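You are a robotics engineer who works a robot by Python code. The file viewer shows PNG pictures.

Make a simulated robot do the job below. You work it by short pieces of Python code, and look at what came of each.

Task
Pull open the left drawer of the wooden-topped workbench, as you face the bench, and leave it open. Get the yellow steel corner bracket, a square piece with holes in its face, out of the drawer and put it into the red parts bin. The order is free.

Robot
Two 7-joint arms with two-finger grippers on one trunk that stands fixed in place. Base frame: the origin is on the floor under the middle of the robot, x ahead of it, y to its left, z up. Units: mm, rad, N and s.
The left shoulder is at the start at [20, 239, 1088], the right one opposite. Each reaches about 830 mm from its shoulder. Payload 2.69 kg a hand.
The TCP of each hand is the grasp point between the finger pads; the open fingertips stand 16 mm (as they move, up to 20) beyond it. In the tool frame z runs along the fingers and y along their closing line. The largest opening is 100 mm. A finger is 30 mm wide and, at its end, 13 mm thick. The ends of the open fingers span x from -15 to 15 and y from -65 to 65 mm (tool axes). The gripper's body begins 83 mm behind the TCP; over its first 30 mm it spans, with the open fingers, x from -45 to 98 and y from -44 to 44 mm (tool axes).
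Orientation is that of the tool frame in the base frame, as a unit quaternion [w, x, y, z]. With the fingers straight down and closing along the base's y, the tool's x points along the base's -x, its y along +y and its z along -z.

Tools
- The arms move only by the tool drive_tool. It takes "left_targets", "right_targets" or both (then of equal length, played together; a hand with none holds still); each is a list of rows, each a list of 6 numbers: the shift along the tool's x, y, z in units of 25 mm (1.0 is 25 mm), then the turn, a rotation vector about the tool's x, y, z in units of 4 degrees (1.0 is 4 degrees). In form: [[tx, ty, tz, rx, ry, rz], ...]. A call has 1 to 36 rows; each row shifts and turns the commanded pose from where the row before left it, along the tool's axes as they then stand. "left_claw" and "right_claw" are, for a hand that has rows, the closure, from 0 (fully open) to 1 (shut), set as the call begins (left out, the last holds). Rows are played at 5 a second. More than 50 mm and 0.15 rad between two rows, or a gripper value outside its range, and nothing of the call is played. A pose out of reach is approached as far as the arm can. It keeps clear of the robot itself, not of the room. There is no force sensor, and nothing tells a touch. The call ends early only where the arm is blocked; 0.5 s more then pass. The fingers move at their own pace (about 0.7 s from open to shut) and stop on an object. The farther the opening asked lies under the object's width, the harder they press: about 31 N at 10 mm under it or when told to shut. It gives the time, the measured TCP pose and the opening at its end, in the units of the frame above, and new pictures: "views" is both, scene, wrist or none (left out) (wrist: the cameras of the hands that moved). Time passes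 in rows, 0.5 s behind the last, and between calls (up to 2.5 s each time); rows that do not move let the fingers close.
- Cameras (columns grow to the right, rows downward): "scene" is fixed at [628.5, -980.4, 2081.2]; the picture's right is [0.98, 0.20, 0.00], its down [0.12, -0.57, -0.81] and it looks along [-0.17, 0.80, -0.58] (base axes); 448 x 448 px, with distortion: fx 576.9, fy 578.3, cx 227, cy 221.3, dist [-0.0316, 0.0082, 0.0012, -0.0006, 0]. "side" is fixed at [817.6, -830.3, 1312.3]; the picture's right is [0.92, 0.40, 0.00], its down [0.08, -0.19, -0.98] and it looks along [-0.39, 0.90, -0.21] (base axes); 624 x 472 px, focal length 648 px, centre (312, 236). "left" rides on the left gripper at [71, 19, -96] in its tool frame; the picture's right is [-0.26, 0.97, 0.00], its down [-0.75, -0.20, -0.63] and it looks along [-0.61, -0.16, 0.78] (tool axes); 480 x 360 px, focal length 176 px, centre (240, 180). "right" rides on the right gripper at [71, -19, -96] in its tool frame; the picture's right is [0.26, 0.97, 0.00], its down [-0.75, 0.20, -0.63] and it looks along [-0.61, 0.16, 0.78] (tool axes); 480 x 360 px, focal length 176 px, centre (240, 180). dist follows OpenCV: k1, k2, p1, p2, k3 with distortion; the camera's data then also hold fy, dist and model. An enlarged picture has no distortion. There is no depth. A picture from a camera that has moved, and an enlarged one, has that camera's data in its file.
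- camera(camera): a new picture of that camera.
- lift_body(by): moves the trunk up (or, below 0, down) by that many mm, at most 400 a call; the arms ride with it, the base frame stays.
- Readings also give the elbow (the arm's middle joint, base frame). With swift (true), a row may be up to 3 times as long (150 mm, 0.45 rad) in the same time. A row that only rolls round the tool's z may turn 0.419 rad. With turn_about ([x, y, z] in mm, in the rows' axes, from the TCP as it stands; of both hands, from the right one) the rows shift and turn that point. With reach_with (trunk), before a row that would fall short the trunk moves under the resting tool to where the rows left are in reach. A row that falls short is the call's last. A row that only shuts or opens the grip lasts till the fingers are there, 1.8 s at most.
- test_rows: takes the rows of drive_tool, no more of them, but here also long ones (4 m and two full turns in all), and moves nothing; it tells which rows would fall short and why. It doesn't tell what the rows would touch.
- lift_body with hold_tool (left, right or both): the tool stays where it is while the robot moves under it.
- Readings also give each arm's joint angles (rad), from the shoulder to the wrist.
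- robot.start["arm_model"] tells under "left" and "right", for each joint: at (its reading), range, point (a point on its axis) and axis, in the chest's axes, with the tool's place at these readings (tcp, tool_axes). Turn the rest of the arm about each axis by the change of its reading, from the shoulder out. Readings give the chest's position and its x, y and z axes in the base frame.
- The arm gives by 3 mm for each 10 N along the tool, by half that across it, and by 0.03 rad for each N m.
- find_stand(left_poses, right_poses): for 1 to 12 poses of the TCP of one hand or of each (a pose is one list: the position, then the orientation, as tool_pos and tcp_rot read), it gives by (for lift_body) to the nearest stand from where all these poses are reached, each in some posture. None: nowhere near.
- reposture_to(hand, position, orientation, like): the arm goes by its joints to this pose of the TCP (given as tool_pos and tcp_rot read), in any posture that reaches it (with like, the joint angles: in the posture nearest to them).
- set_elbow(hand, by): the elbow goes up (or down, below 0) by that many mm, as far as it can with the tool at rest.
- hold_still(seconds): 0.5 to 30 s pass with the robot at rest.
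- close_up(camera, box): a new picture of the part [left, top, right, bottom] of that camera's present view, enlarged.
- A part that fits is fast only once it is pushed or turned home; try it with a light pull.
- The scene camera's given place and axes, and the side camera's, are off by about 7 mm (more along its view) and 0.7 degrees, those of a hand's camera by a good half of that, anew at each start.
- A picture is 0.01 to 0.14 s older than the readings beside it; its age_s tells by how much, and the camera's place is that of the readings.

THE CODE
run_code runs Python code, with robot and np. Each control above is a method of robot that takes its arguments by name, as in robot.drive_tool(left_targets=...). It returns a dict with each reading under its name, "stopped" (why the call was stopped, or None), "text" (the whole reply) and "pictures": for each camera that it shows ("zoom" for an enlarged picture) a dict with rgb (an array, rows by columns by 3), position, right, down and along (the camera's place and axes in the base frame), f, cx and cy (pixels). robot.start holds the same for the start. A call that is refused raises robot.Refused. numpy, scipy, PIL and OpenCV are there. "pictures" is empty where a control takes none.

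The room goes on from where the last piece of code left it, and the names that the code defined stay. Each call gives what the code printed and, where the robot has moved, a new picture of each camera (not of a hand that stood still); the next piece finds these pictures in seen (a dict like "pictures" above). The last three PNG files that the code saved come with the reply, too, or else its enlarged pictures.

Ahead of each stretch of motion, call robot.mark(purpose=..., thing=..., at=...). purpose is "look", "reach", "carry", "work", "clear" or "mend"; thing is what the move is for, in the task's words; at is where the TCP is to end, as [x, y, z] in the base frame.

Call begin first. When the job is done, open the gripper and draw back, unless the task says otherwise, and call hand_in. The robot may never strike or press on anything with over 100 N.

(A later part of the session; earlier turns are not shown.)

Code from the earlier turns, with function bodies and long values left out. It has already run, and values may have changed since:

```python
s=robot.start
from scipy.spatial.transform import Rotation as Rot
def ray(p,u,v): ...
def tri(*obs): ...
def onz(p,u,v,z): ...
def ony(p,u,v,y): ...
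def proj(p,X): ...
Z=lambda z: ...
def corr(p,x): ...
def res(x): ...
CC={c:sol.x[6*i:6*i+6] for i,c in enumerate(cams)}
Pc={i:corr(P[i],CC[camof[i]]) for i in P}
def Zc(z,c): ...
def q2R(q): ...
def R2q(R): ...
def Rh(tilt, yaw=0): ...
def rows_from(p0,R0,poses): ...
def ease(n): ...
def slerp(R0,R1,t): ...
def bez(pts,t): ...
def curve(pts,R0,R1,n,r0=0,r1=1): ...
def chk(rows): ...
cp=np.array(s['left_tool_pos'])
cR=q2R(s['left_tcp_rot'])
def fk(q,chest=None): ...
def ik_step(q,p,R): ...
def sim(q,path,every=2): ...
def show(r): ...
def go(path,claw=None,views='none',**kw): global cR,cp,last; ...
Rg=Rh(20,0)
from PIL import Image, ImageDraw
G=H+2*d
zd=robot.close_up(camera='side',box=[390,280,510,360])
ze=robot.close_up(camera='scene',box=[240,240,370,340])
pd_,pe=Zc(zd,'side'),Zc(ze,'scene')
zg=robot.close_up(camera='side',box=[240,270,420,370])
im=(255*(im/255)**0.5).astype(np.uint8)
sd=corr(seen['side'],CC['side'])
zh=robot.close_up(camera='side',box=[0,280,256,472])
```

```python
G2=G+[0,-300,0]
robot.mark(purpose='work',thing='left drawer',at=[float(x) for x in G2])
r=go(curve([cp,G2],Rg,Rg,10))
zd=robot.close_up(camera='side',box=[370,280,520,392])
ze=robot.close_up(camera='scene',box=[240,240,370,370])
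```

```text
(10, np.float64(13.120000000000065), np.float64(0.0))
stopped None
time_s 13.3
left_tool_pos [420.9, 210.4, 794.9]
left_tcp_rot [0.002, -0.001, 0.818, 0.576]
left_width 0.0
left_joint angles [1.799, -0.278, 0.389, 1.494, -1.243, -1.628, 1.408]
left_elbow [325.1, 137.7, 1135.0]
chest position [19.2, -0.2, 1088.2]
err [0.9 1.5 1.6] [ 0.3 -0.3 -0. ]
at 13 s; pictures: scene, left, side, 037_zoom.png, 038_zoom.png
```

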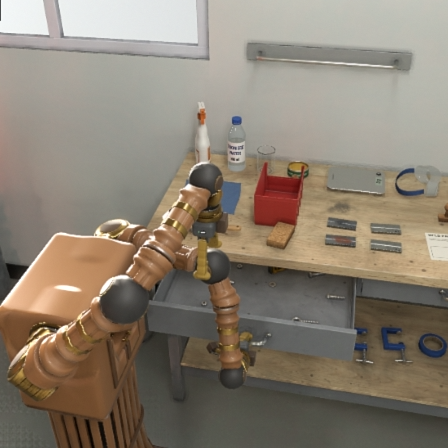

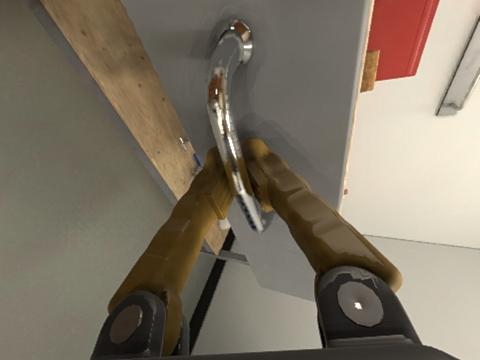

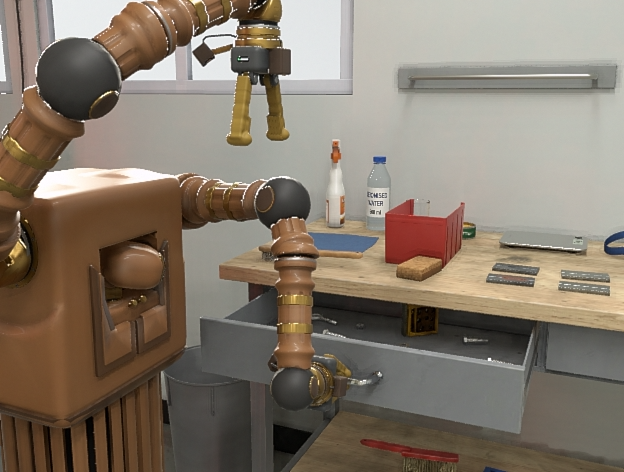

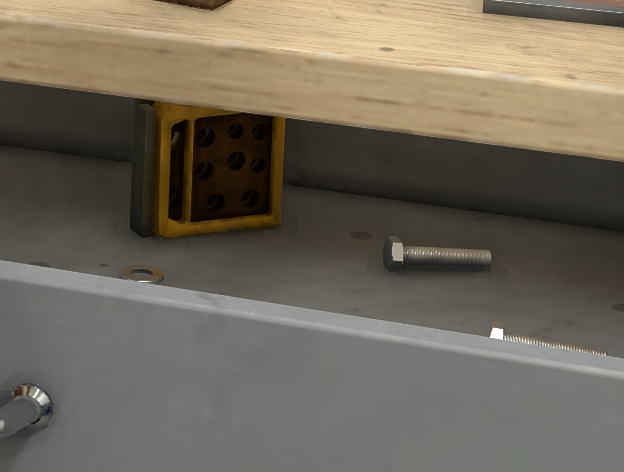

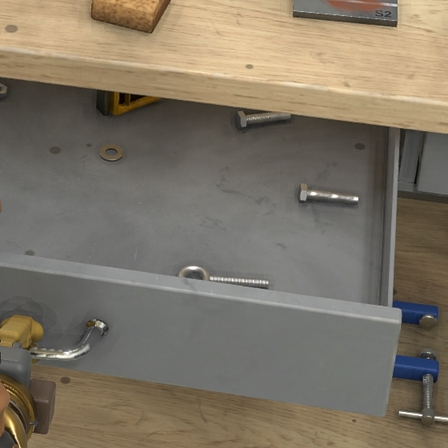

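```python
pd_,pe=Zc(zd,'side'),Zc(ze,'scene')
print('washer',tri((pd_,142,273),(pe,111,152)))
print('brk near',tri((pd_,166,238),(pe,115,115)))
print('bolt head',tri((pd_,393,253),(pe,241,119)),'tip',tri((pd_,491,258),(pe,290,116)))
zk=robot.close_up(camera='side',box=[380,285,484,363])
pk=Zc(zk,'side')
im=pk['rgb'].astype(float);im=(255*(im/255)**0.55).astype(np.uint8);Image.fromarray(im).resize((1248,944),Image.LANCZOS).save('a.png')
```

```text
washer (array([456.6, 531.6, 745.6]), array([0.1, 0.1]))
brk near (array([452.7, 593. , 743.1]), array([0.8, 0.8]))
bolt head (array([580.4, 601.9, 751.2]), array([0.7, 0.7])) tip (array([630.2, 619. , 749.7]), array([0.2, 0.2]))
at 13 s; pictures: a.png
```

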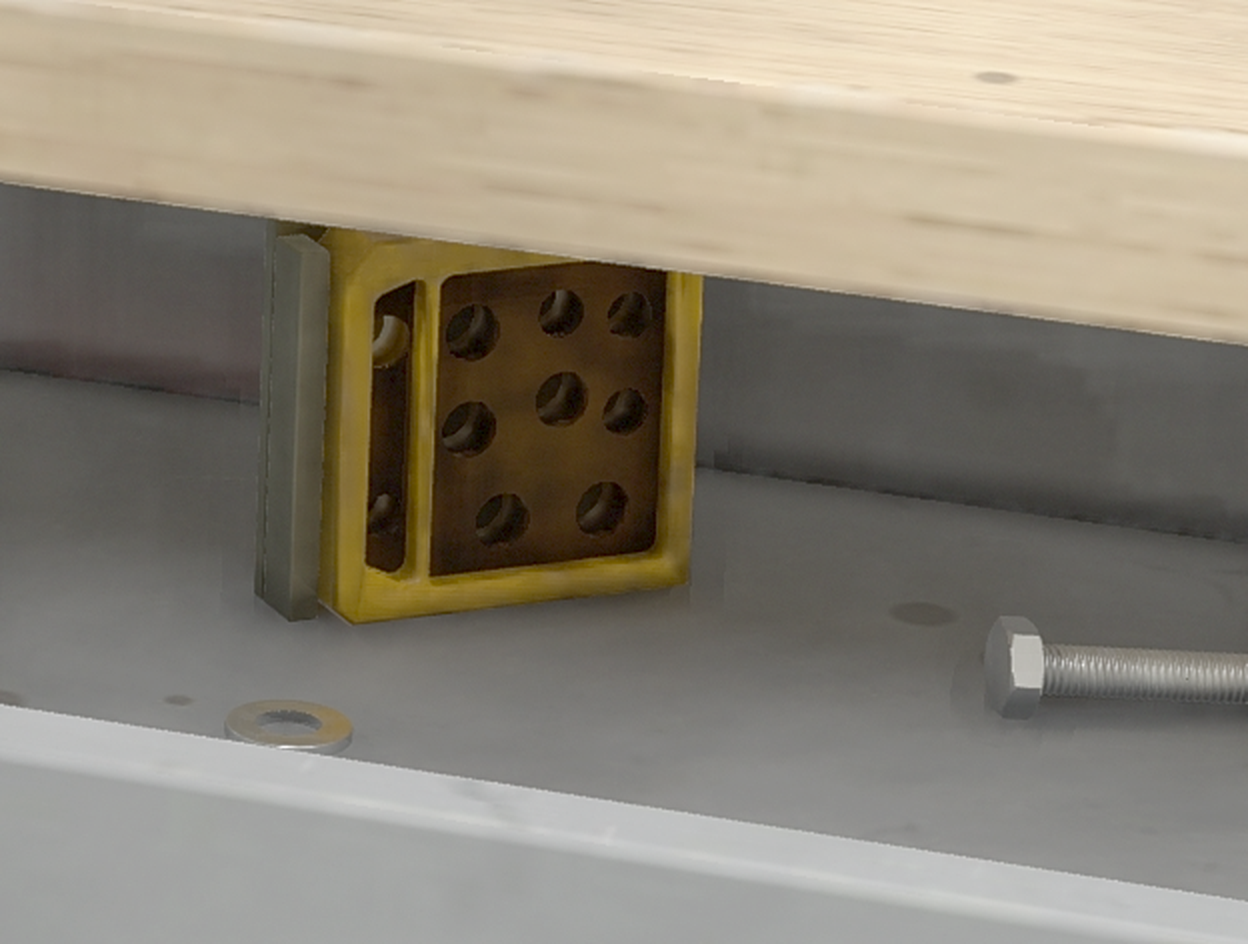

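```python
for (u,v) in[(160,420),(397,300)]:
    o,dd=ray(Zc(zh,'side'),u,v);print([ (o+dd*(y-o[1])/dd[1]) for y in((-140,-120,-100) if u<200 else (140,120,100))])
robot.mark(purpose='work',thing='left drawer',at=[float(x) for x in G+[0,-354,0]])
for T in(318,336,354):
    r=go(curve([cp,G+[0,-T,0]],Rg,Rg,2))
    if r['stopped'] or r['left_tool_pos'][1]-cp[1]>5: break
```

```text
[array([  97.9, -140. ,  761.2]), array([  77. , -120. ,  745.3]), array([  56. , -100. ,  729.4])]
[array([ 74.4, 140. , 710.4]), array([ 89.8, 120. , 722.7]), array([105.1, 100. , 735.1])]
(2, np.float64(9.00000000000003), np.float64(0.0))
stopped None
time_s 14.1
left_tool_pos [420.4, 191.0, 793.3]
left_tcp_rot [0.002, -0.001, 0.818, 0.575]
left_width 0.0
left_joint angles [1.791, -0.295, 0.429, 1.459, -1.236, -1.674, 1.403]
left_elbow [323.5, 132.6, 1124.8]
chest position [18.3, -0.2, 1085.3]
err [ 0.4  0.1 -0. ] [ 0.2 -0.3 -0. ]
(2, np.float64(9.00000000000003), np.float64(0.0))
stopped None
time_s 14.9
left_tool_pos [421.0, 173.5, 793.6]
left_tcp_rot [0.002, -0.001, 0.818, 0.576]
left_width 0.0
left_joint angles [1.754, -0.319, 0.454, 1.396, -1.232, -1.714, 1.396]
left_elbow [321.6, 125.0, 1119.5]
chest position [19.1, -1.5, 1089.2]
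err [1.  0.6 0.3] [ 0.3 -0.3 -0. ]
(2, np.float64(9.00000000000003), np.float64(0.0))
stopped None
time_s 15.8
left_tool_pos [421.0, 155.7, 792.2]
left_tcp_rot [0.002, -0.001, 0.818, 0.575]
left_width 0.0
left_joint angles [1.733, -0.337, 0.485, 1.347, -1.236, -1.759, 1.388]
left_elbow [318.9, 120.4, 1109.8]
chest position [18.7, 0.0, 1087.6]
err [ 1.   0.8 -1.1] [ 0.2 -0.3 -0. ]
at 16 s; pictures: scene, left, side
```

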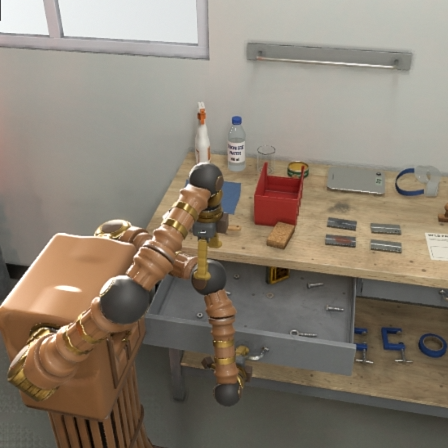

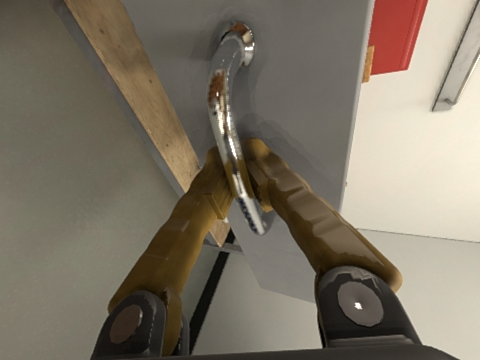

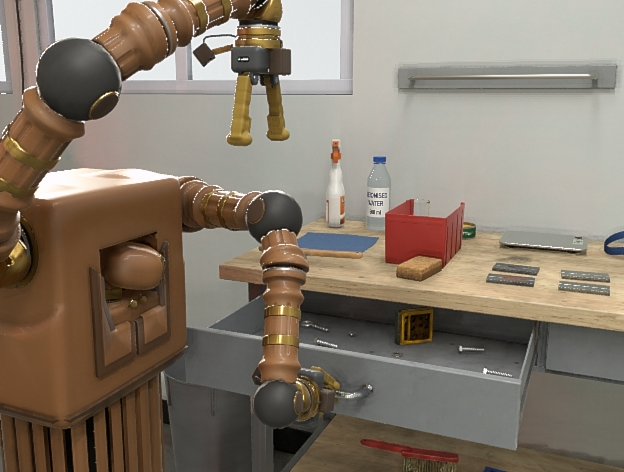

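```python
robot.mark(purpose='work',thing='left drawer',at=[float(x) for x in cp])
r=robot.lift_body(by=100,hold_tool='left');last=r;show(r);print(r['text'])
for tilt in(20,35):
    path=curve([cp,G+[0,-430,0]],Rg,Rh(tilt),8)
    print(tilt,robot.test_rows(left_targets=rows_from(cp,cR,path))['text'])
```

```text
stopped None
time_s 17.6
left_tool_pos [421.1, 155.2, 792.0]
left_tcp_rot [0.002, 0.0, 0.818, 0.575]
left_width 0.0
left_joint angles [1.611, -0.351, 0.45, 1.241, -1.276, -1.752, 1.388]
left_elbow [315.8, 115.1, 1108.3]
chest position [19.1, -0.0, 1126.1]
time_s: 17.6
left_tool_pos: [421.1, 155.2, 792.0]
left_tcp_rot: [0.002, 0.0, 0.818, 0.575]
left_width: 0.0
left_joint angles: [1.611, -0.351, 0.45, 1.241, -1.276, -1.752, 1.388]
left_elbow: [315.8, 115.1, 1108.3]
left hand out of reach, approached as far as the arm can: row 1
right_tool_pos: [365.4, 25.2, 1291.4]
right_tcp_rot: [-0.001, 0.0, 1.0, -0.001]
right_width: 99.9
right_joint angles: [2.396, 0.033, 1.644, 1.1, 2.297, 1.981, -1.887]
right_elbow: [237.8, -220.0, 1367.4]
trunk travel left (down, up): [-355.0, 335.0]
chest position: [19.1, -0.0, 1126.1]
chest axes: [[0.9999, 0.0, -0.0173], [0.0, 1.0, 0.0], [0.0173, 0.0, 0.9999]]
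20 left hand would fall short: row 6, 7, 8 (row 6: the arm would meet the robot's body; short by 8.0 mm and 0.0 rad; no clear posture reaches the last pose from here; it does with the tool turned by [-0.524, 0.0, 0.0] rad about the base axes; with reach_with the robot looks for a place from which the rows are in reach)
35 every row is in reach
at 18 s; pictures: scene, right, side
```

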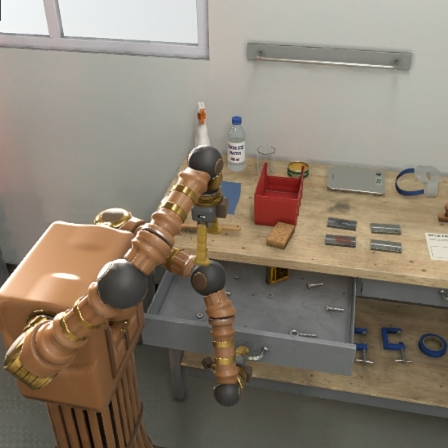

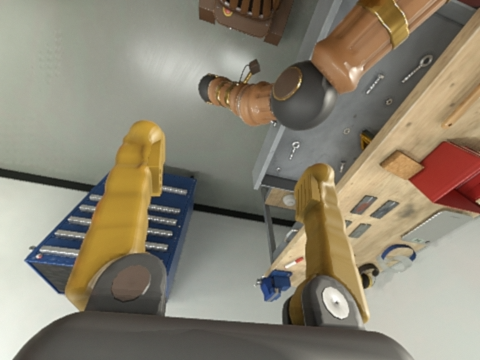

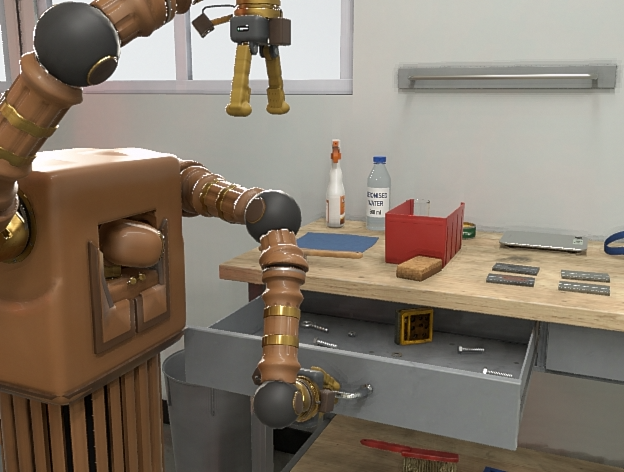

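```python
Rg2=Rh(38)
robot.mark(purpose='work',thing='left drawer',at=[float(x) for x in G+[0,-366,0]])
r=go(curve([cp,G+[0,-366,0]],Rg,Rg2,4))
if not r['stopped'] and r['left_tool_pos'][1]-cp[1]<5:
    r=robot.lift_body(by=60,hold_tool='left');last=r;show(r);print(r['text'])
    path=curve([cp,G+[0,-420,0]],Rg2,Rg2,6)
    print(robot.test_rows(left_targets=rows_from(cp,cR,path))['text'])
```

```text
(4, np.float64(3.73124999999999), np.float64(0.09768389657255776))
stopped None
time_s 18.9
left_tool_pos [420.9, 142.9, 792.6]
left_tcp_rot [0.003, -0.001, 0.899, 0.439]
left_width 0.0
left_joint angles [1.765, -0.23, 0.572, 1.45, -1.274, -1.497, 1.431]
left_elbow [331.6, 150.9, 1161.4]
chest position [19.1, 0.1, 1126.2]
err [ 0.9  0.  -0.7] [ 0.1 -0.4 -0. ]
stopped None
time_s 20.5
left_tool_pos [419.9, 142.9, 791.7]
left_tcp_rot [0.001, 0.0, 0.899, 0.439]
left_width 0.0
left_joint angles [1.583, -0.26, 0.517, 1.286, -1.335, -1.477, 1.426]
left_elbow [331.1, 141.2, 1167.9]
chest position [20.8, 1.1, 1187.5]
time_s: 20.5
left_tool_pos: [419.9, 142.9, 791.7]
left_tcp_rot: [0.001, 0.0, 0.899, 0.439]
left_width: 0.0
left_joint angles: [1.583, -0.26, 0.517, 1.286, -1.335, -1.477, 1.426]
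left_elbow: [331.1, 141.2, 1167.9]
right_tool_pos: [363.7, 24.7, 1351.6]
right_tcp_rot: [-0.001, 0.0, 1.0, -0.001]
right_width: 99.9
right_joint angles: [2.396, 0.038, 1.646, 1.115, 2.3, 1.974, -1.878]
right_elbow: [240.5, -217.6, 1425.8]
trunk travel left (down, up): [-415.0, 275.0]
chest position: [20.8, 1.1, 1187.5]
chest axes: [[0.9999, 0.0, -0.0173], [0.0, 1.0, 0.0], [0.0173, 0.0, 0.9999]]
every row is in reach
at 21 s; pictures: scene, right, left, side
```

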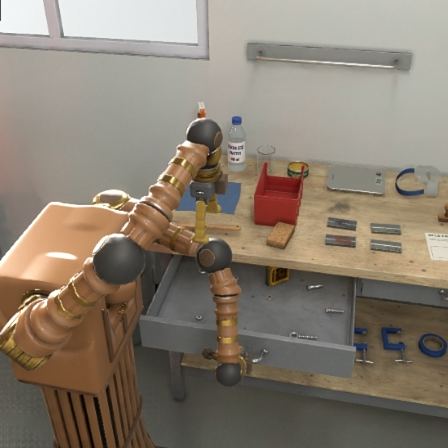

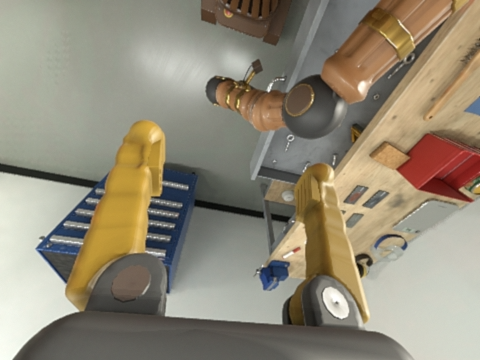

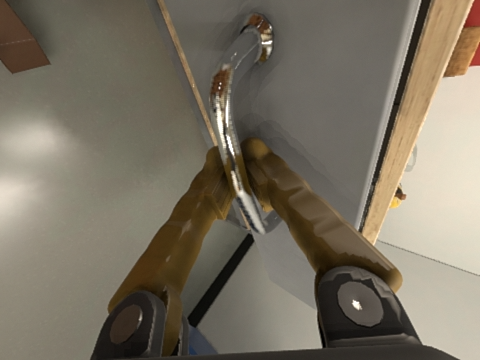

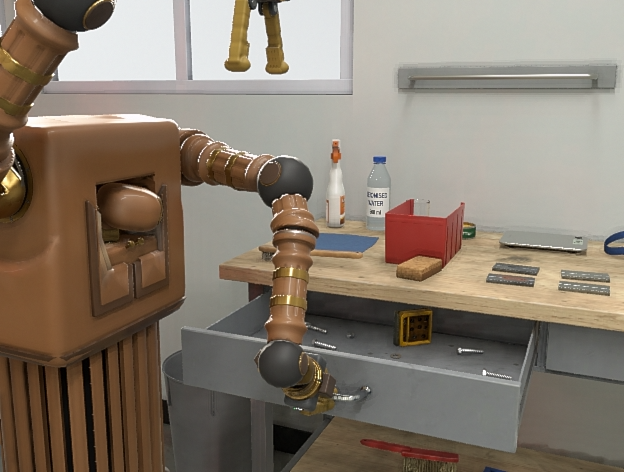

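```python
robot.mark(purpose='work',thing='left drawer',at=[float(x) for x in G+[0,-408,0]])
for T in(380,394,408):
    r=go(curve([cp,G+[0,-T,0]],Rg2,Rg2,2))
    if r['stopped'] or r['left_tool_pos'][1]-cp[1]>3.5: break
zd=robot.close_up(camera='side',box=[370,280,550,460])
ze=robot.close_up(camera='scene',box=[100,240,240,380])
```

```text
(2, np.float64(7.000000000000001), np.float64(2.220446049250313e-16))
stopped None
time_s 21.4
left_tool_pos [420.0, 127.0, 793.4]
left_tcp_rot [0.001, 0.0, 0.899, 0.439]
left_width 0.0
left_joint angles [1.55, -0.253, 0.585, 1.248, -1.379, -1.543, 1.426]
left_elbow [325.7, 142.6, 1157.1]
chest position [20.9, 0.0, 1186.4]
err [ 0.  -1.9  0.1] [ 0.1 -0.1 -0.1]
(2, np.float64(7.000000000000001), np.float64(0.0))
stopped None
time_s 22.3
left_tool_pos [421.2, 115.0, 792.6]
left_tcp_rot [0.001, -0.001, 0.899, 0.439]
left_width 0.0
left_joint angles [1.534, -0.283, 0.588, 1.199, -1.365, -1.559, 1.408]
left_elbow [325.0, 134.8, 1151.9]
chest position [20.7, 0.0, 1186.5]
err [ 1.2  0.1 -0.7] [ 0.1 -0.2  0.1]
(2, np.float64(7.000000000000001), np.float64(0.0))
stopped None
time_s 23.1
left_tool_pos [419.5, 100.5, 793.5]
left_tcp_rot [0.001, 0.0, 0.899, 0.439]
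left_width 0.0
left_joint angles [1.506, -0.298, 0.627, 1.154, -1.386, -1.604, 1.401]
left_elbow [322.1, 128.0, 1142.1]
chest position [20.6, 0.9, 1186.1]
err [-0.5 -0.4  0.2] [ 0.1 -0.1 -0.1]
at 23 s; pictures: scene, left, side, 056_zoom.png, 057_zoom.png
```

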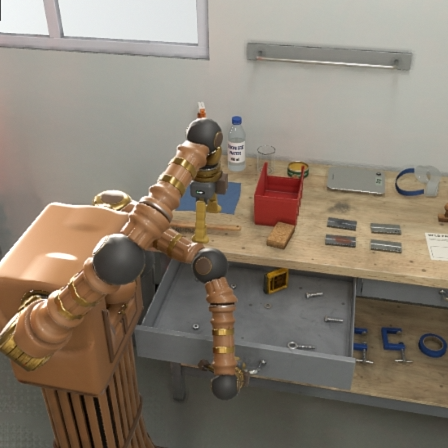

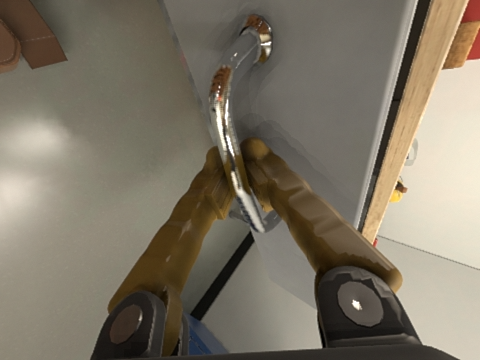

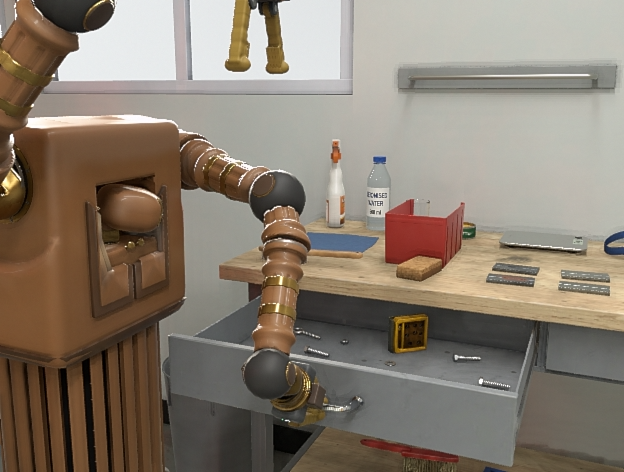

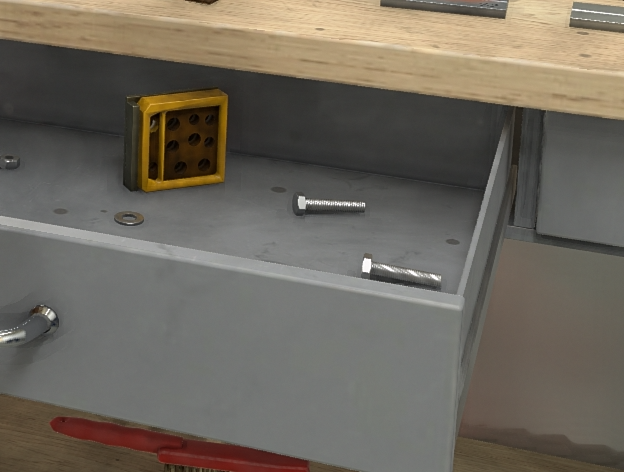

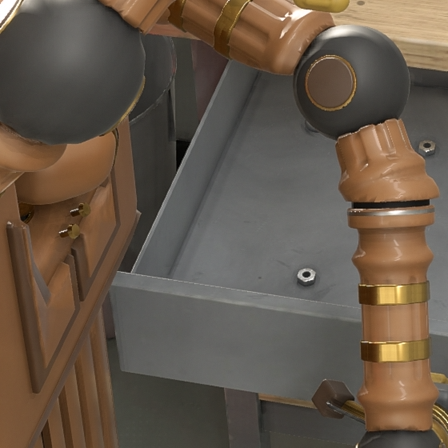

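```python
def gam(p,name,k=2,g=0.6):
    im=p['rgb'].astype(float);im=(255*(im/255)**g).astype(np.uint8);h,w=im.shape[:2];Image.fromarray(im).resize((w*k,h*k),Image.LANCZOS).save(name)
pk=Zc(robot.close_up(camera='side',box=[356,295,460,373]),'side');gam(pk,'a.png')
pl=Zc(robot.close_up(camera='scene',box=[240,245,315,320]),'scene');gam(pl,'b.png')
pm=Zc(robot.close_up(camera='right',box=[210,0,410,150]),'right');gam(pm,'c.png',g=0.8)
```

```text
at 23 s; pictures: a.png, b.png, c.png
```

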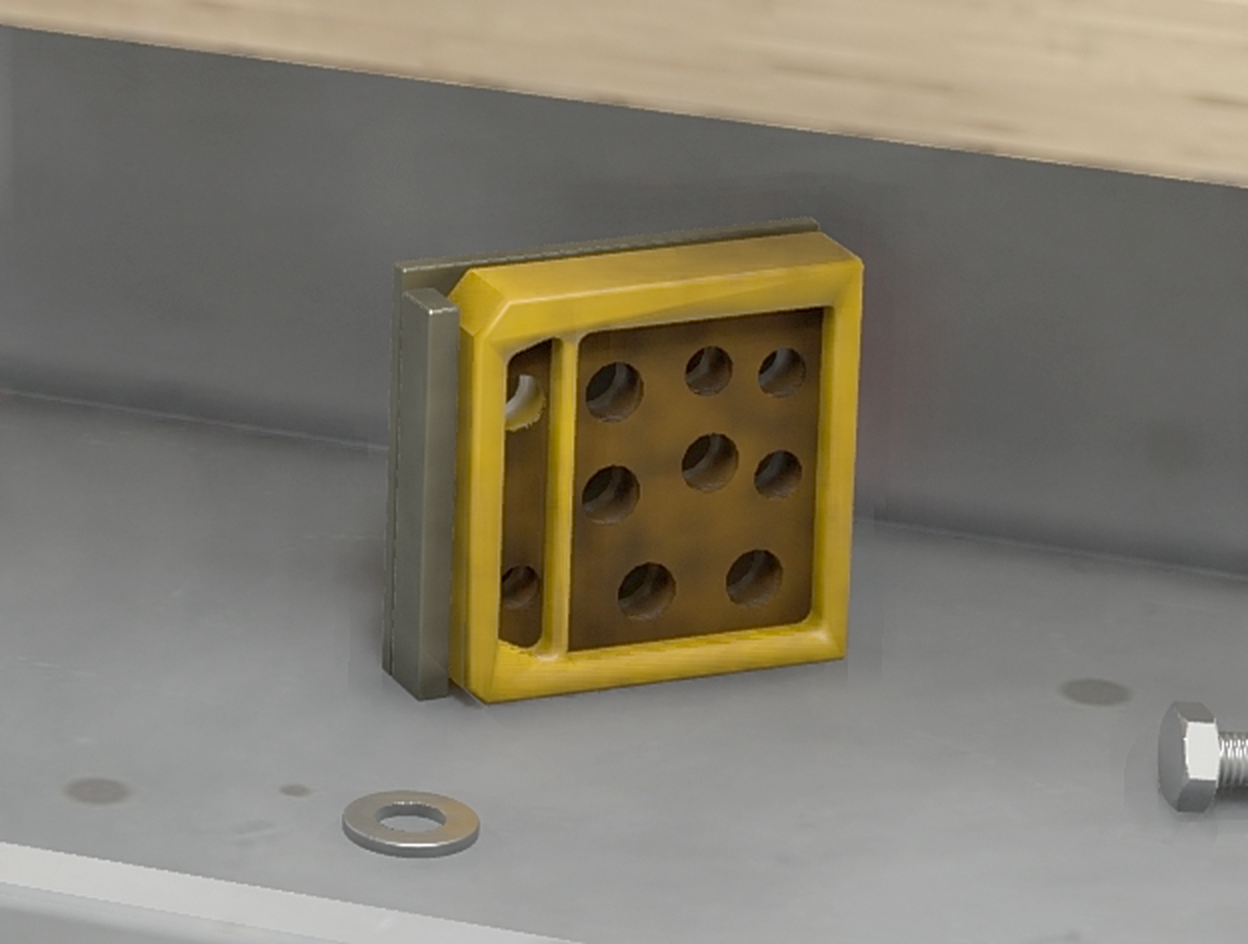

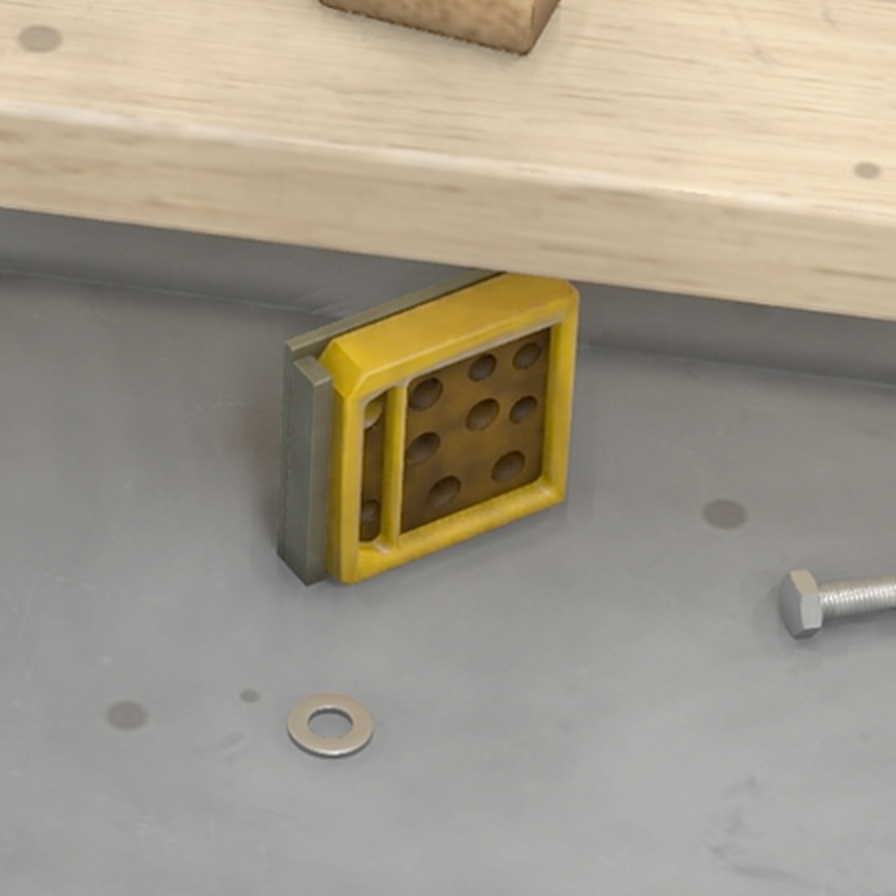

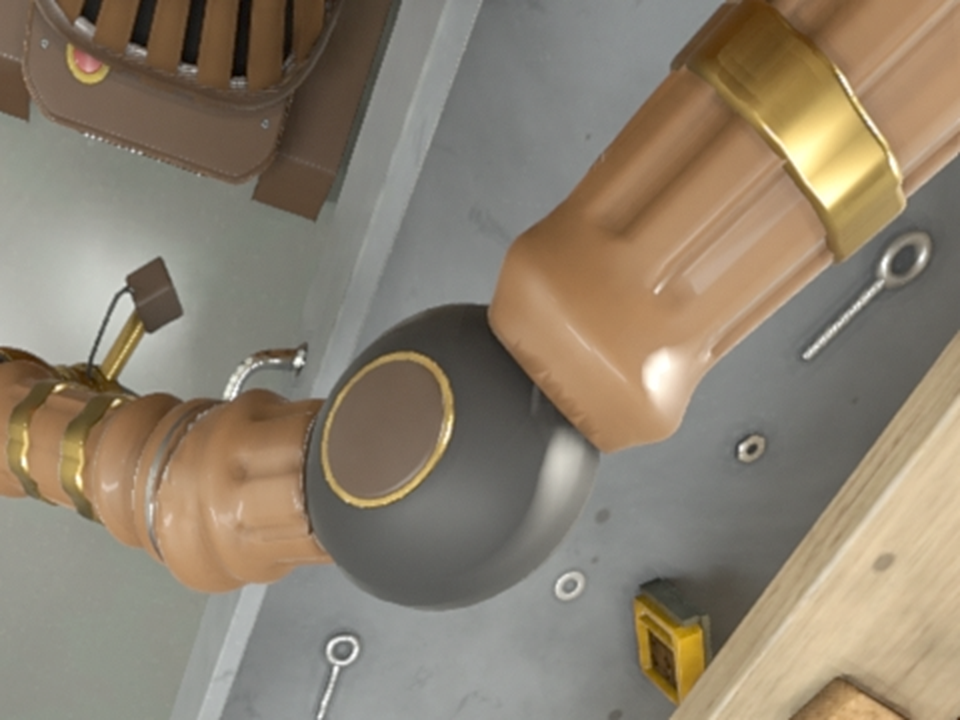

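```python
def t2(a,b,c=None):
    o=[(pk,a[0]/2,a[1]/2),(pl,b[0]/2,b[1]/2)]
    if c:o.append((pm,c[0]/2,c[1]/2))
    return tri(*o)
print('washer',t2((411,818),(330,722),(569,585)))
print('near bottom front',t2((487,703),(348,584)))
print('far bottom front',t2((845,658),(565,500)))
print('far top front',t2((862,260),(578,290)))
print('near top front',t2((510,300),(361,372)))
print('near top back',t2((397,266),(288,344)))
print('near bottom back',t2((384,668),(279,553)))
print('near grey bottom',t2((419,700),(307,585)))
print('near grey top',t2((431,311),(315,383)))
print('far top back',onz(pk,813/2,218/2,816))
print('back wall',onz(pk,50,201,743),onz(pk,600,287,743),onz(pl,25,140,743),onz(pl,430,191,743))
sd=corr(seen['side'],CC['side'])
pn=Zc(robot.close_up(camera='side',box=[30,300,230,450]),'side');gam(pn,'a.png',g=0.8)
pr=Zc(robot.close_up(camera='right',box=[200,0,360,120]),'right');
print('drawer corner',ony(sd,168,335,139))
```

```text
washer (array([456.3, 420.7, 746. ]), array([0.6, 1.4, 1.8]))
near bottom front (array([453. , 482.2, 743.6]), array([0., 0.]))
far bottom front (array([509. , 529.9, 743.7]), array([0.4, 0.4]))
far top front (array([508.7, 531.3, 821.7]), array([0.2, 0.2]))
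near top front (array([454.1, 484.7, 821.4]), array([0.4, 0.4]))
near top back (array([431.8, 489.6, 823.4]), array([0.3, 0.3]))
near bottom back (array([431.2, 490.5, 743.9]), array([0.5, 0.5]))
near grey bottom (array([441.3, 479.3, 743.4]), array([0.4, 0.4]))
near grey top (array([441.4, 479.4, 819.4]), array([0.2, 0.2]))
far top back [490.7 566.8 816. ]
back wall [335.8 604.  743. ] [561.2 599.4 743. ] [344.5 599.  743. ] [588.4 600.2 743. ]
drawer corner [ 95.8 139.  853.7]
at 23 s; pictures: a.png
```

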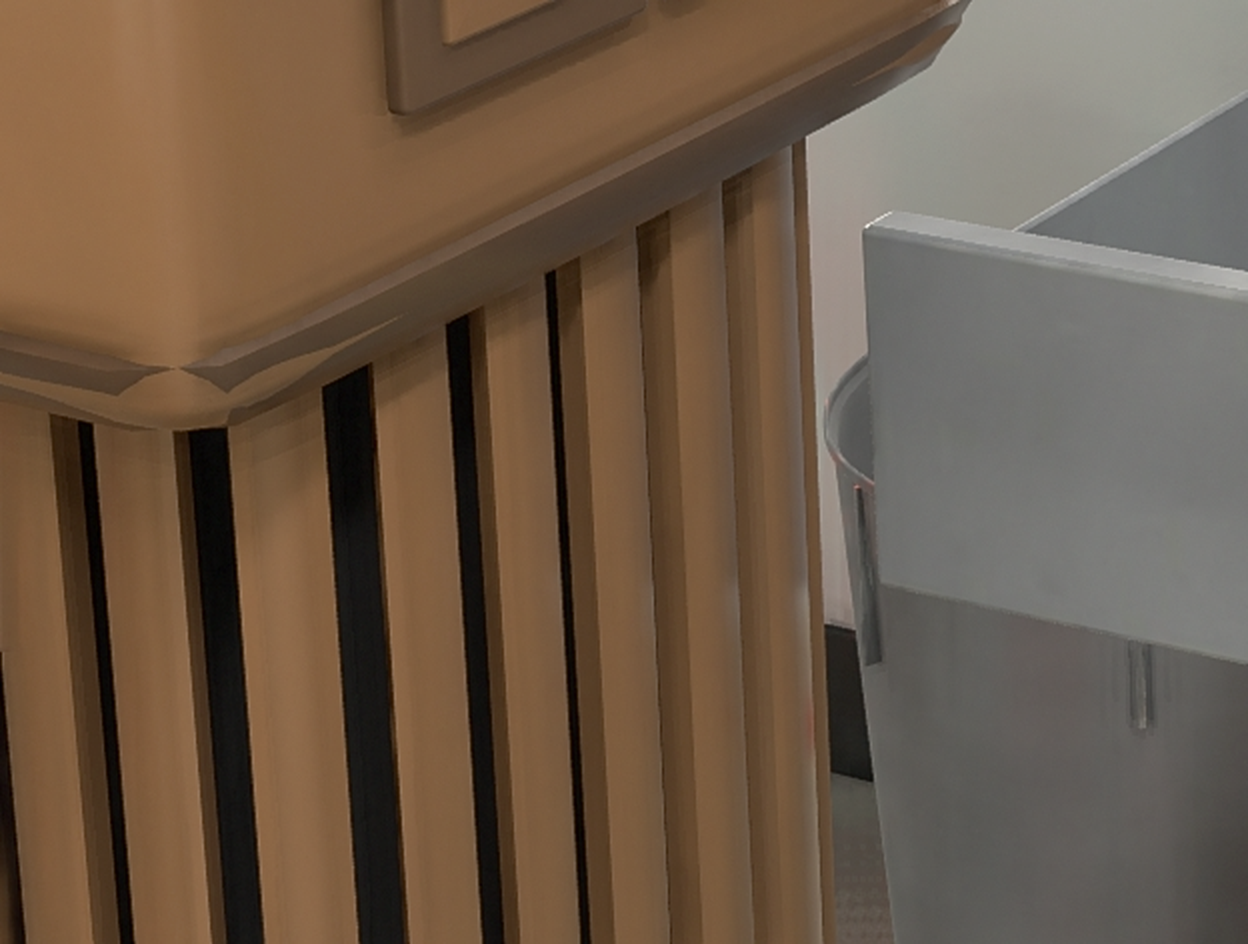

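```python
def overlay(p,name,segs,k=2,g=0.8):
    im=p['rgb'].astype(float);im=(255*(im/255)**g).astype(np.uint8);h,w=im.shape[:2];I=Image.fromarray(im).resize((w*k,h*k),Image.LANCZOS);D=ImageDraw.Draw(I)
    for a,b,c in segs:D.line([tuple(proj(p,a)*k),tuple(proj(p,b)*k)],fill=c,width=1)
    I.save(name)
def boxsegs(lo,hi,p=np.zeros(3),R=Rot.identity(),c='red'):
    import itertools
    V=list(itertools.product(*zip(lo,hi)));out=[]
    for i,a in enumerate(V):
        for b in V[i+1:]:
            if sum(x!=y for x,y in zip(a,b))==1:out.append((p+R.apply(a),p+R.apply(b),c))
    return out
p0=np.array(s['right_tool_pos']);R0=q2R(s['right_tcp_rot'])
segs=boxsegs([-45,-44,-113],[98,44,-83],p0,R0)+boxsegs([-15,50,-10],[15,65,16],p0,R0,'cyan')+boxsegs([-15,-65,-10],[15,-50,16],p0,R0,'cyan')
overlay(Pc[7],'a.png',segs)
pq=Zc(robot.close_up(camera='scene',box=[170,150,250,250]),'scene')
p0=np.array(last['right_tool_pos']);R0=q2R(last['right_tcp_rot'])
overlay(pq,'b.png',boxsegs([-45,-44,-113],[98,44,-83],p0,R0))
pq=Zc(robot.close_up(camera='side',box=[235,335,375,440]),'side')
p0=np.array(last['left_tool_pos']);R0=q2R(last['left_tcp_rot'])
overlay(pq,'c.png',boxsegs([-45,-44,-113],[98,44,-83],p0,R0))
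```

```text
at 23 s; pictures: a.png, b.png, c.png
```

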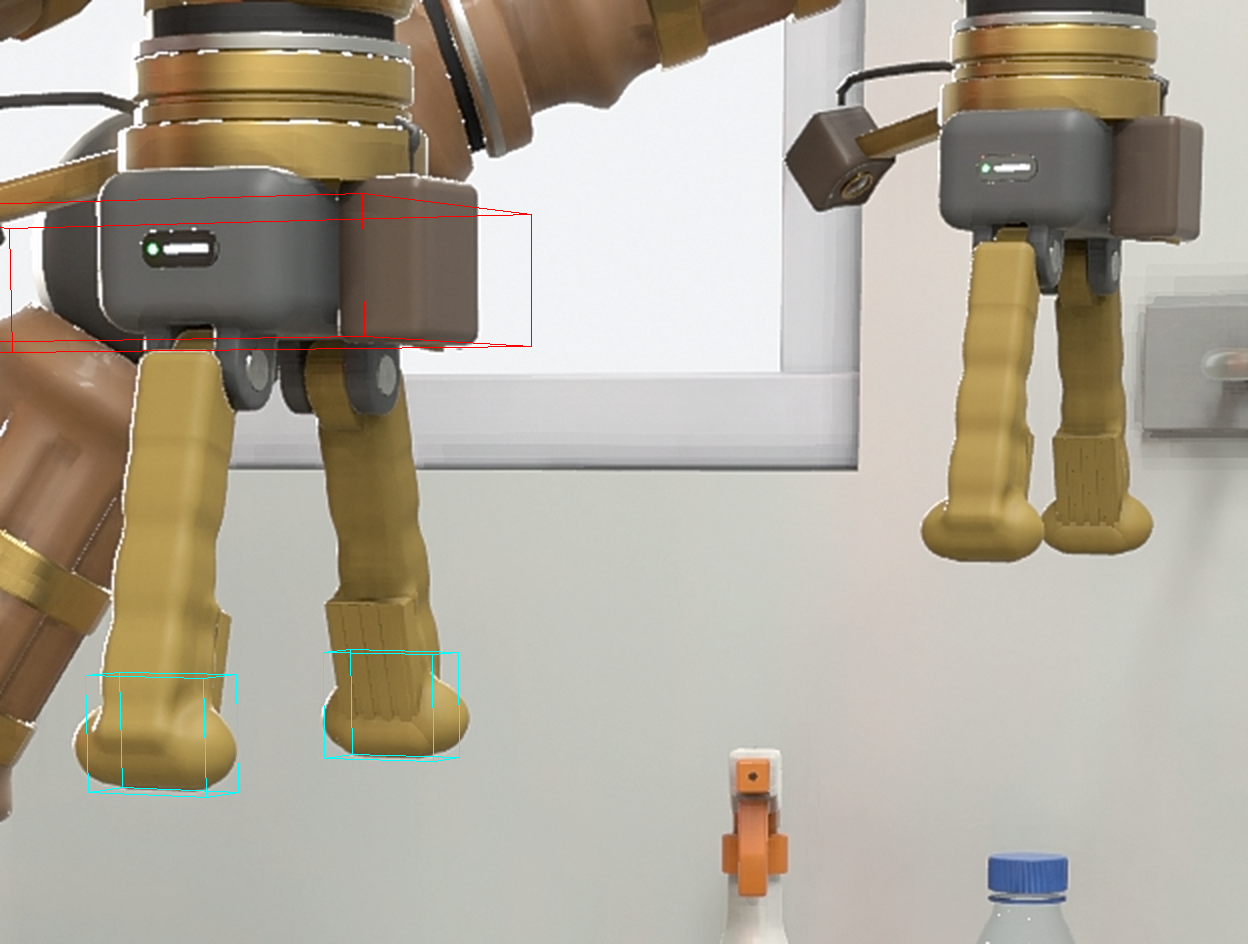

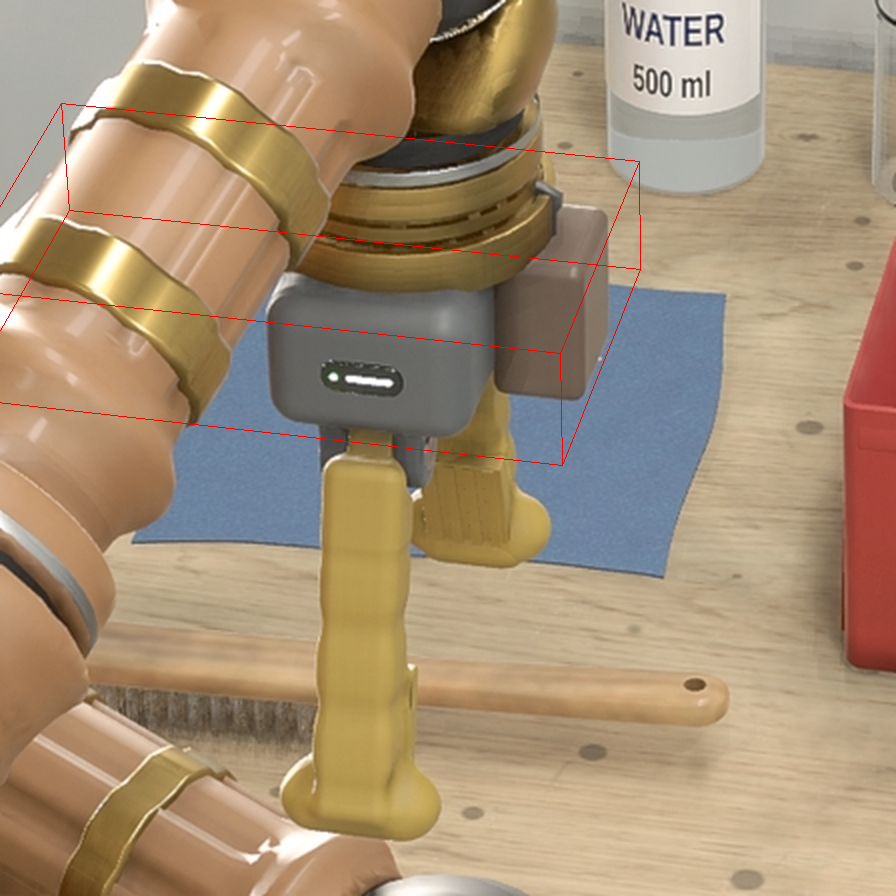

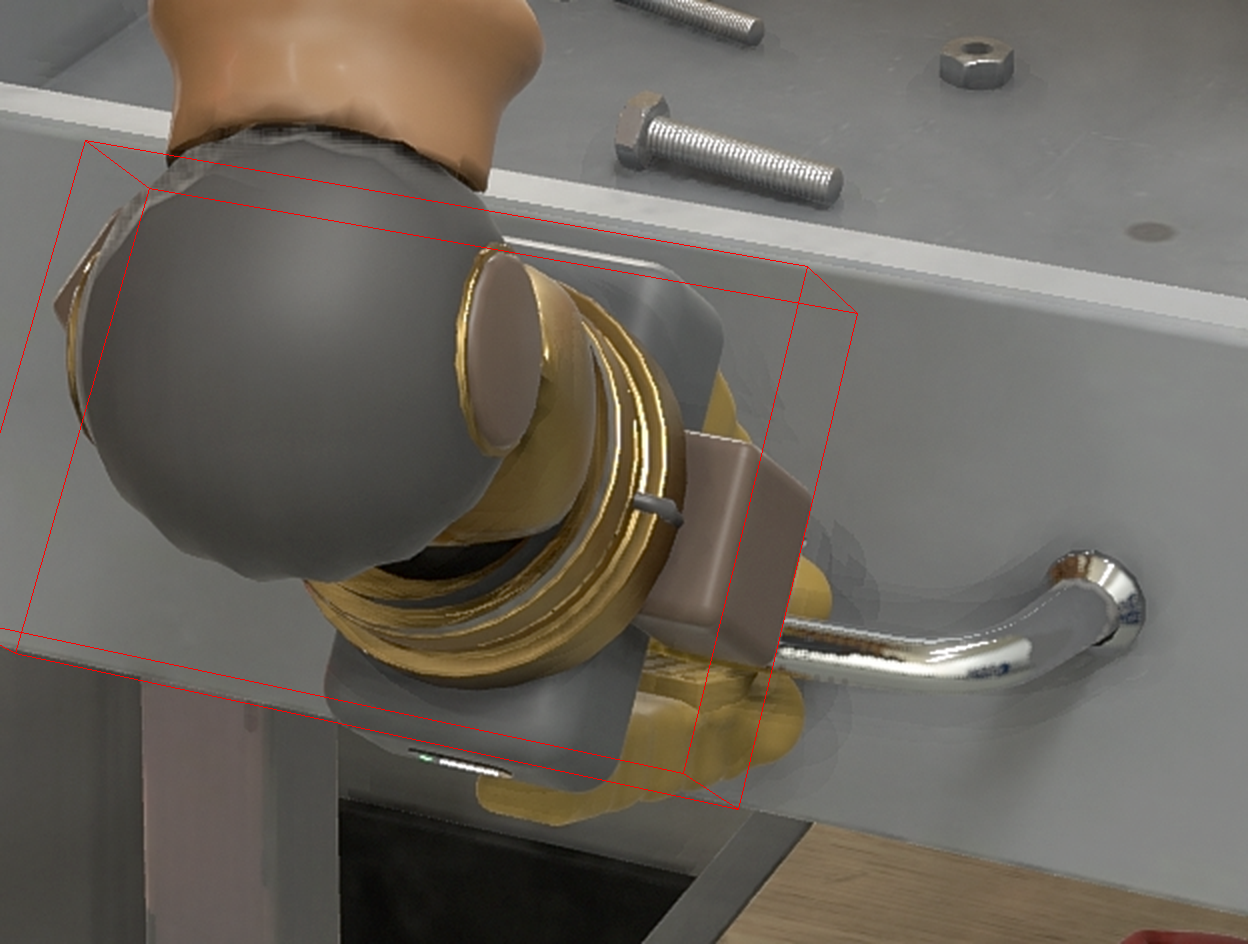

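```python
import itertools
def boxpts(lo,hi,n=6):
    g=[np.linspace(a,b,n) for a,b in zip(lo,hi)];P_=np.array(list(itertools.product(*g)))
    m=((P_==np.array(lo))|(P_==np.array(hi))).sum(1)>=2
    return P_[m]
def handpts(w):
    parts={}
    parts['block']=boxpts([-25,-44,-121],[25,44,-83],12)
    parts['box']=boxpts([-45,-19,-121],[-25,19,-83],12)
    th=np.linspace(0,2*np.pi,32,endpoint=False)
    parts['wrist']=np.array([[37*np.cos(t),37*np.sin(t),z] for t in th for z in np.linspace(-165,-121,6)])
    S=np.random.default_rng(0).normal(size=(300,3));S/=np.linalg.norm(S,axis=1)[:,None]
    parts['ball']=S*50+[0,0,-205]
    parts['cam']=S*22+[78,21,-103]
    F=[]
    for t in np.linspace(0,1,20):
        z=-80+t*100;yo=44*(1-t)+(w/2+16)*t;xx=18 if z>-2 else 13
        F+=[[sx*xx,sy*y,z] for sx in(-1,1) for sy in(-1,1) for y in (yo,yo-15)]
    parts['fing']=np.array(F)
    return parts
def dist_over(X):
    dy=481-X[:,1];dz=np.maximum(860-X[:,2],X[:,2]-900)
    return np.where((dy>0)&(dz>0),np.hypot(dy,dz),np.maximum(dy,dz))
def clear(p,R,w,detail=False):
    o={}
    for k,Q in handpts_c(w).items():
        X=p+R.apply(Q);o[k]=(round(dist_over(X).min(),1),round(X[:,2].min()-744,1))
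    return o if detail else min(min(v) for v in o.values())
from functools import lru_cache
handpts_c=lru_cache(None)(handpts)
def Rb(psi,th):
    ps,t=np.radians([psi,th]);h=np.array([np.cos(ps),np.sin(ps),0])
    z=h*np.cos(t)+[0,0,-np.sin(t)];x=-h*np.sin(t)+[0,0,-np.cos(t)]
    return Rot.from_matrix(np.c_[x,np.cross(z,x),z])
U=np.array([0.761,0.649,0]);N=np.array([0.649,-0.761,0]);B0=np.array([453,482.2,0])-10*N   # mid plane, u=0 ; near end u=-11
for dT in(0,20):
  for psi in(40.4,50,60):
    for ut in(10,20,30):
        best=None
        for th in range(25,70,5):
            for zt in range(760,806,5):
                R=Rb(psi,th);tip=B0+ut*U+[0,-dT,zt];p=tip-13*R.apply([0,0,1])
                c=clear(p,R,45)
                if best is None or c>best[0]:best=(c,th,zt,p)
        print('dT',dT,'psi',psi,'tip u',ut,best)
```

```text
dT 0 psi 40.4 tip u 10 (np.float64(4.5), 30, 780, array([445.5, 489. , 786.5]))
dT 0 psi 40.4 tip u 20 (np.float64(2.4), 25, 790, array([452.8, 495.2, 795.5]))
dT 0 psi 40.4 tip u 30 (np.float64(-0.5), 25, 790, array([460.4, 501.6, 795.5]))
dT 0 psi 50 tip u 10 (np.float64(12.5), 25, 800, array([446.5, 487.3, 805.5]))
dT 0 psi 50 tip u 20 (np.float64(8.5), 25, 800, array([454.2, 493.8, 805.5]))
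dT 0 psi 50 tip u 30 (np.float64(4.5), 30, 780, array([462.1, 500.7, 786.5]))
dT 0 psi 60 tip u 10 (np.float64(19.5), 30, 795, array([448.5, 486.6, 801.5]))
dT 0 psi 60 tip u 20 (np.float64(17.4), 30, 795, array([456.1, 493. , 801.5]))
dT 0 psi 60 tip u 30 (np.float64(12.5), 25, 800, array([463.4, 499.1, 805.5]))
dT 20 psi 40.4 tip u 10 (np.float64(17.0), 30, 795, array([445.5, 469. , 801.5]))
dT 20 psi 40.4 tip u 20 (np.float64(12.8), 25, 805, array([452.8, 475.2, 810.5]))
dT 20 psi 40.4 tip u 30 (np.float64(7.8), 25, 800, array([460.4, 481.6, 805.5]))
dT 20 psi 50 tip u 10 (np.float64(24.5), 35, 790, array([447.3, 468.1, 797.5]))
dT 20 psi 50 tip u 20 (np.float64(19.5), 30, 795, array([454.5, 474.2, 801.5]))
dT 20 psi 50 tip u 30 (np.float64(17.5), 30, 795, array([462.1, 480.7, 801.5]))
dT 20 psi 60 tip u 10 (np.float64(28.0), 35, 795, array([448.8, 467.1, 802.5]))
dT 20 psi 60 tip u 20 (np.float64(26.7), 35, 790, array([456.4, 473.6, 797.5]))
dT 20 psi 60 tip u 30 (np.float64(23.4), 35, 790, array([464. , 480.1, 797.5]))
at 23 s; pictures: none, as the robot has not moved
```

```python
def dbox(X,lo,hi):
    d=np.maximum(np.array(lo)-X,X-np.array(hi));return np.where((d>0).any(1),np.linalg.norm(np.maximum(d,0),axis=1),d.max(1))
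OB={'top':([0,481,860],[1600,1100,900]),'front':([96,139,735],[743,158,853]),'floor':([96,139,735],[743,610,745]),'bar':([355,95,788],[485,139,800]),
    'binF':([366,652,900],[515,660,1024]),'binL':([366,652,900],[372,888,1024]),'binR':([508,652,900],[515,888,1024]),'cork':([428,530,900],[512,652,928]),'brush':([90,560,900],[335,600,945])}
def pathclear(path,w,extra=None):
    res={}
    for i,(p,R) in enumerate(path):
        parts=dict(handpts_c(w))
        if extra is not None:parts['load']=extra
        for k,Q in parts.items():
            X=p+R.apply(Q)
            for o,(lo,hi) in OB.items():
                c=dbox(X,lo,hi).min()
                if c<res.get(o,(1e9,))[0]:res[o]=(round(float(c),1),k,i)
    return res
from scipy.interpolate import CubicSpline, PchipInterpolator
def spline(pts,R0,R1,n,r0=0,r1=1):
    pts=np.array(pts,float);d=np.r_[0,np.cumsum(np.linalg.norm(np.diff(pts,axis=0),axis=1))]
    f=PchipInterpolator(d,pts);ts=np.linspace(0,d[-1],600);C=f(ts);L=np.r_[0,np.cumsum(np.linalg.norm(np.diff(C,axis=0),axis=1))]
    out=[]
    for e in ease(n):
        a=np.clip((e-r0)/(r1-r0),0,1)
        out.append((f(np.interp(e*L[-1],L,ts)),slerp(R0,R1,a)))
    return out
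Rp=Rb(55,30);ap=Rp.apply([0,0,1]);tip=B0+20*U+[0,0,792];GP=tip-13*ap;PRE=GP-70*ap
print(GP,PRE,clear(GP,Rp,48,True))
a2=Rg2.apply([0,0,1])
out=cp-38*a2
pathA=[(cp,Rg2)]+spline([cp,out,[420,68,870],[420,110,925],[415,200,935],[405,300,915],[402,400,860],PRE],Rg2,Rp,22,0.15,0.9)
print(pathclear(pathA[3:],30),pathclear(pathA[8:],48))
pathB=curve([PRE,GP],Rp,Rp,4)
print(pathclear(pathB,48))
rows=rows_from(cp,cR,pathA+pathB);print(chk(rows));print(robot.test_rows(left_targets=rows)['text'])
q=sim(last['left_joint angles'],pathA+pathB,3) if False else None
```

```text
[455.3 493.6 798.5] [420.5 443.9 833.5] {'block': (np.float64(10.8), np.float64(74.3)), 'box': (np.float64(17.0), np.float64(117.7)), 'wrist': (np.float64(47.2), np.float64(83.0)), 'ball': (np.float64(83.1), np.float64(107.1)), 'cam': (np.float64(89.7), np.float64(16.5)), 'fing': (np.float64(16.3), np.float64(28.9))}
{'top': (15.2, 'fing', 19), 'front': (33.6, 'fing', 0), 'floor': (50.5, 'cam', 19), 'bar': (18.6, 'fing', 0), 'binF': (179.4, 'fing', 19), 'binL': (183.4, 'fing', 19), 'binR': (204.3, 'fing', 19), 'cork': (78.8, 'fing', 19), 'brush': (120.7, 'fing', 19)} {'top': (12.5, 'fing', 14), 'front': (33.1, 'fing', 1), 'floor': (50.5, 'cam', 14), 'bar': (80.0, 'fing', 0), 'binF': (174.6, 'fing', 14), 'binL': (177.3, 'fing', 14), 'binR': (203.8, 'fing', 14), 'cork': (77.9, 'fing', 14), 'brush': (114.6, 'fing', 14)}
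{'top': (10.8, 'block', 3), 'front': (118.9, 'ball', 0), 'floor': (15.5, 'cam', 3), 'bar': (165.0, 'ball', 0), 'binF': (148.9, 'fing', 3), 'binL': (162.7, 'fing', 3), 'binR': (164.7, 'fing', 3), 'cork': (71.2, 'box', 3), 'brush': (109.8, 'block', 3)}
(27, np.float64(31.755758340022094), np.float64(0.1053539379046016))
every row is in reach
at 23 s; pictures: scene, side
```

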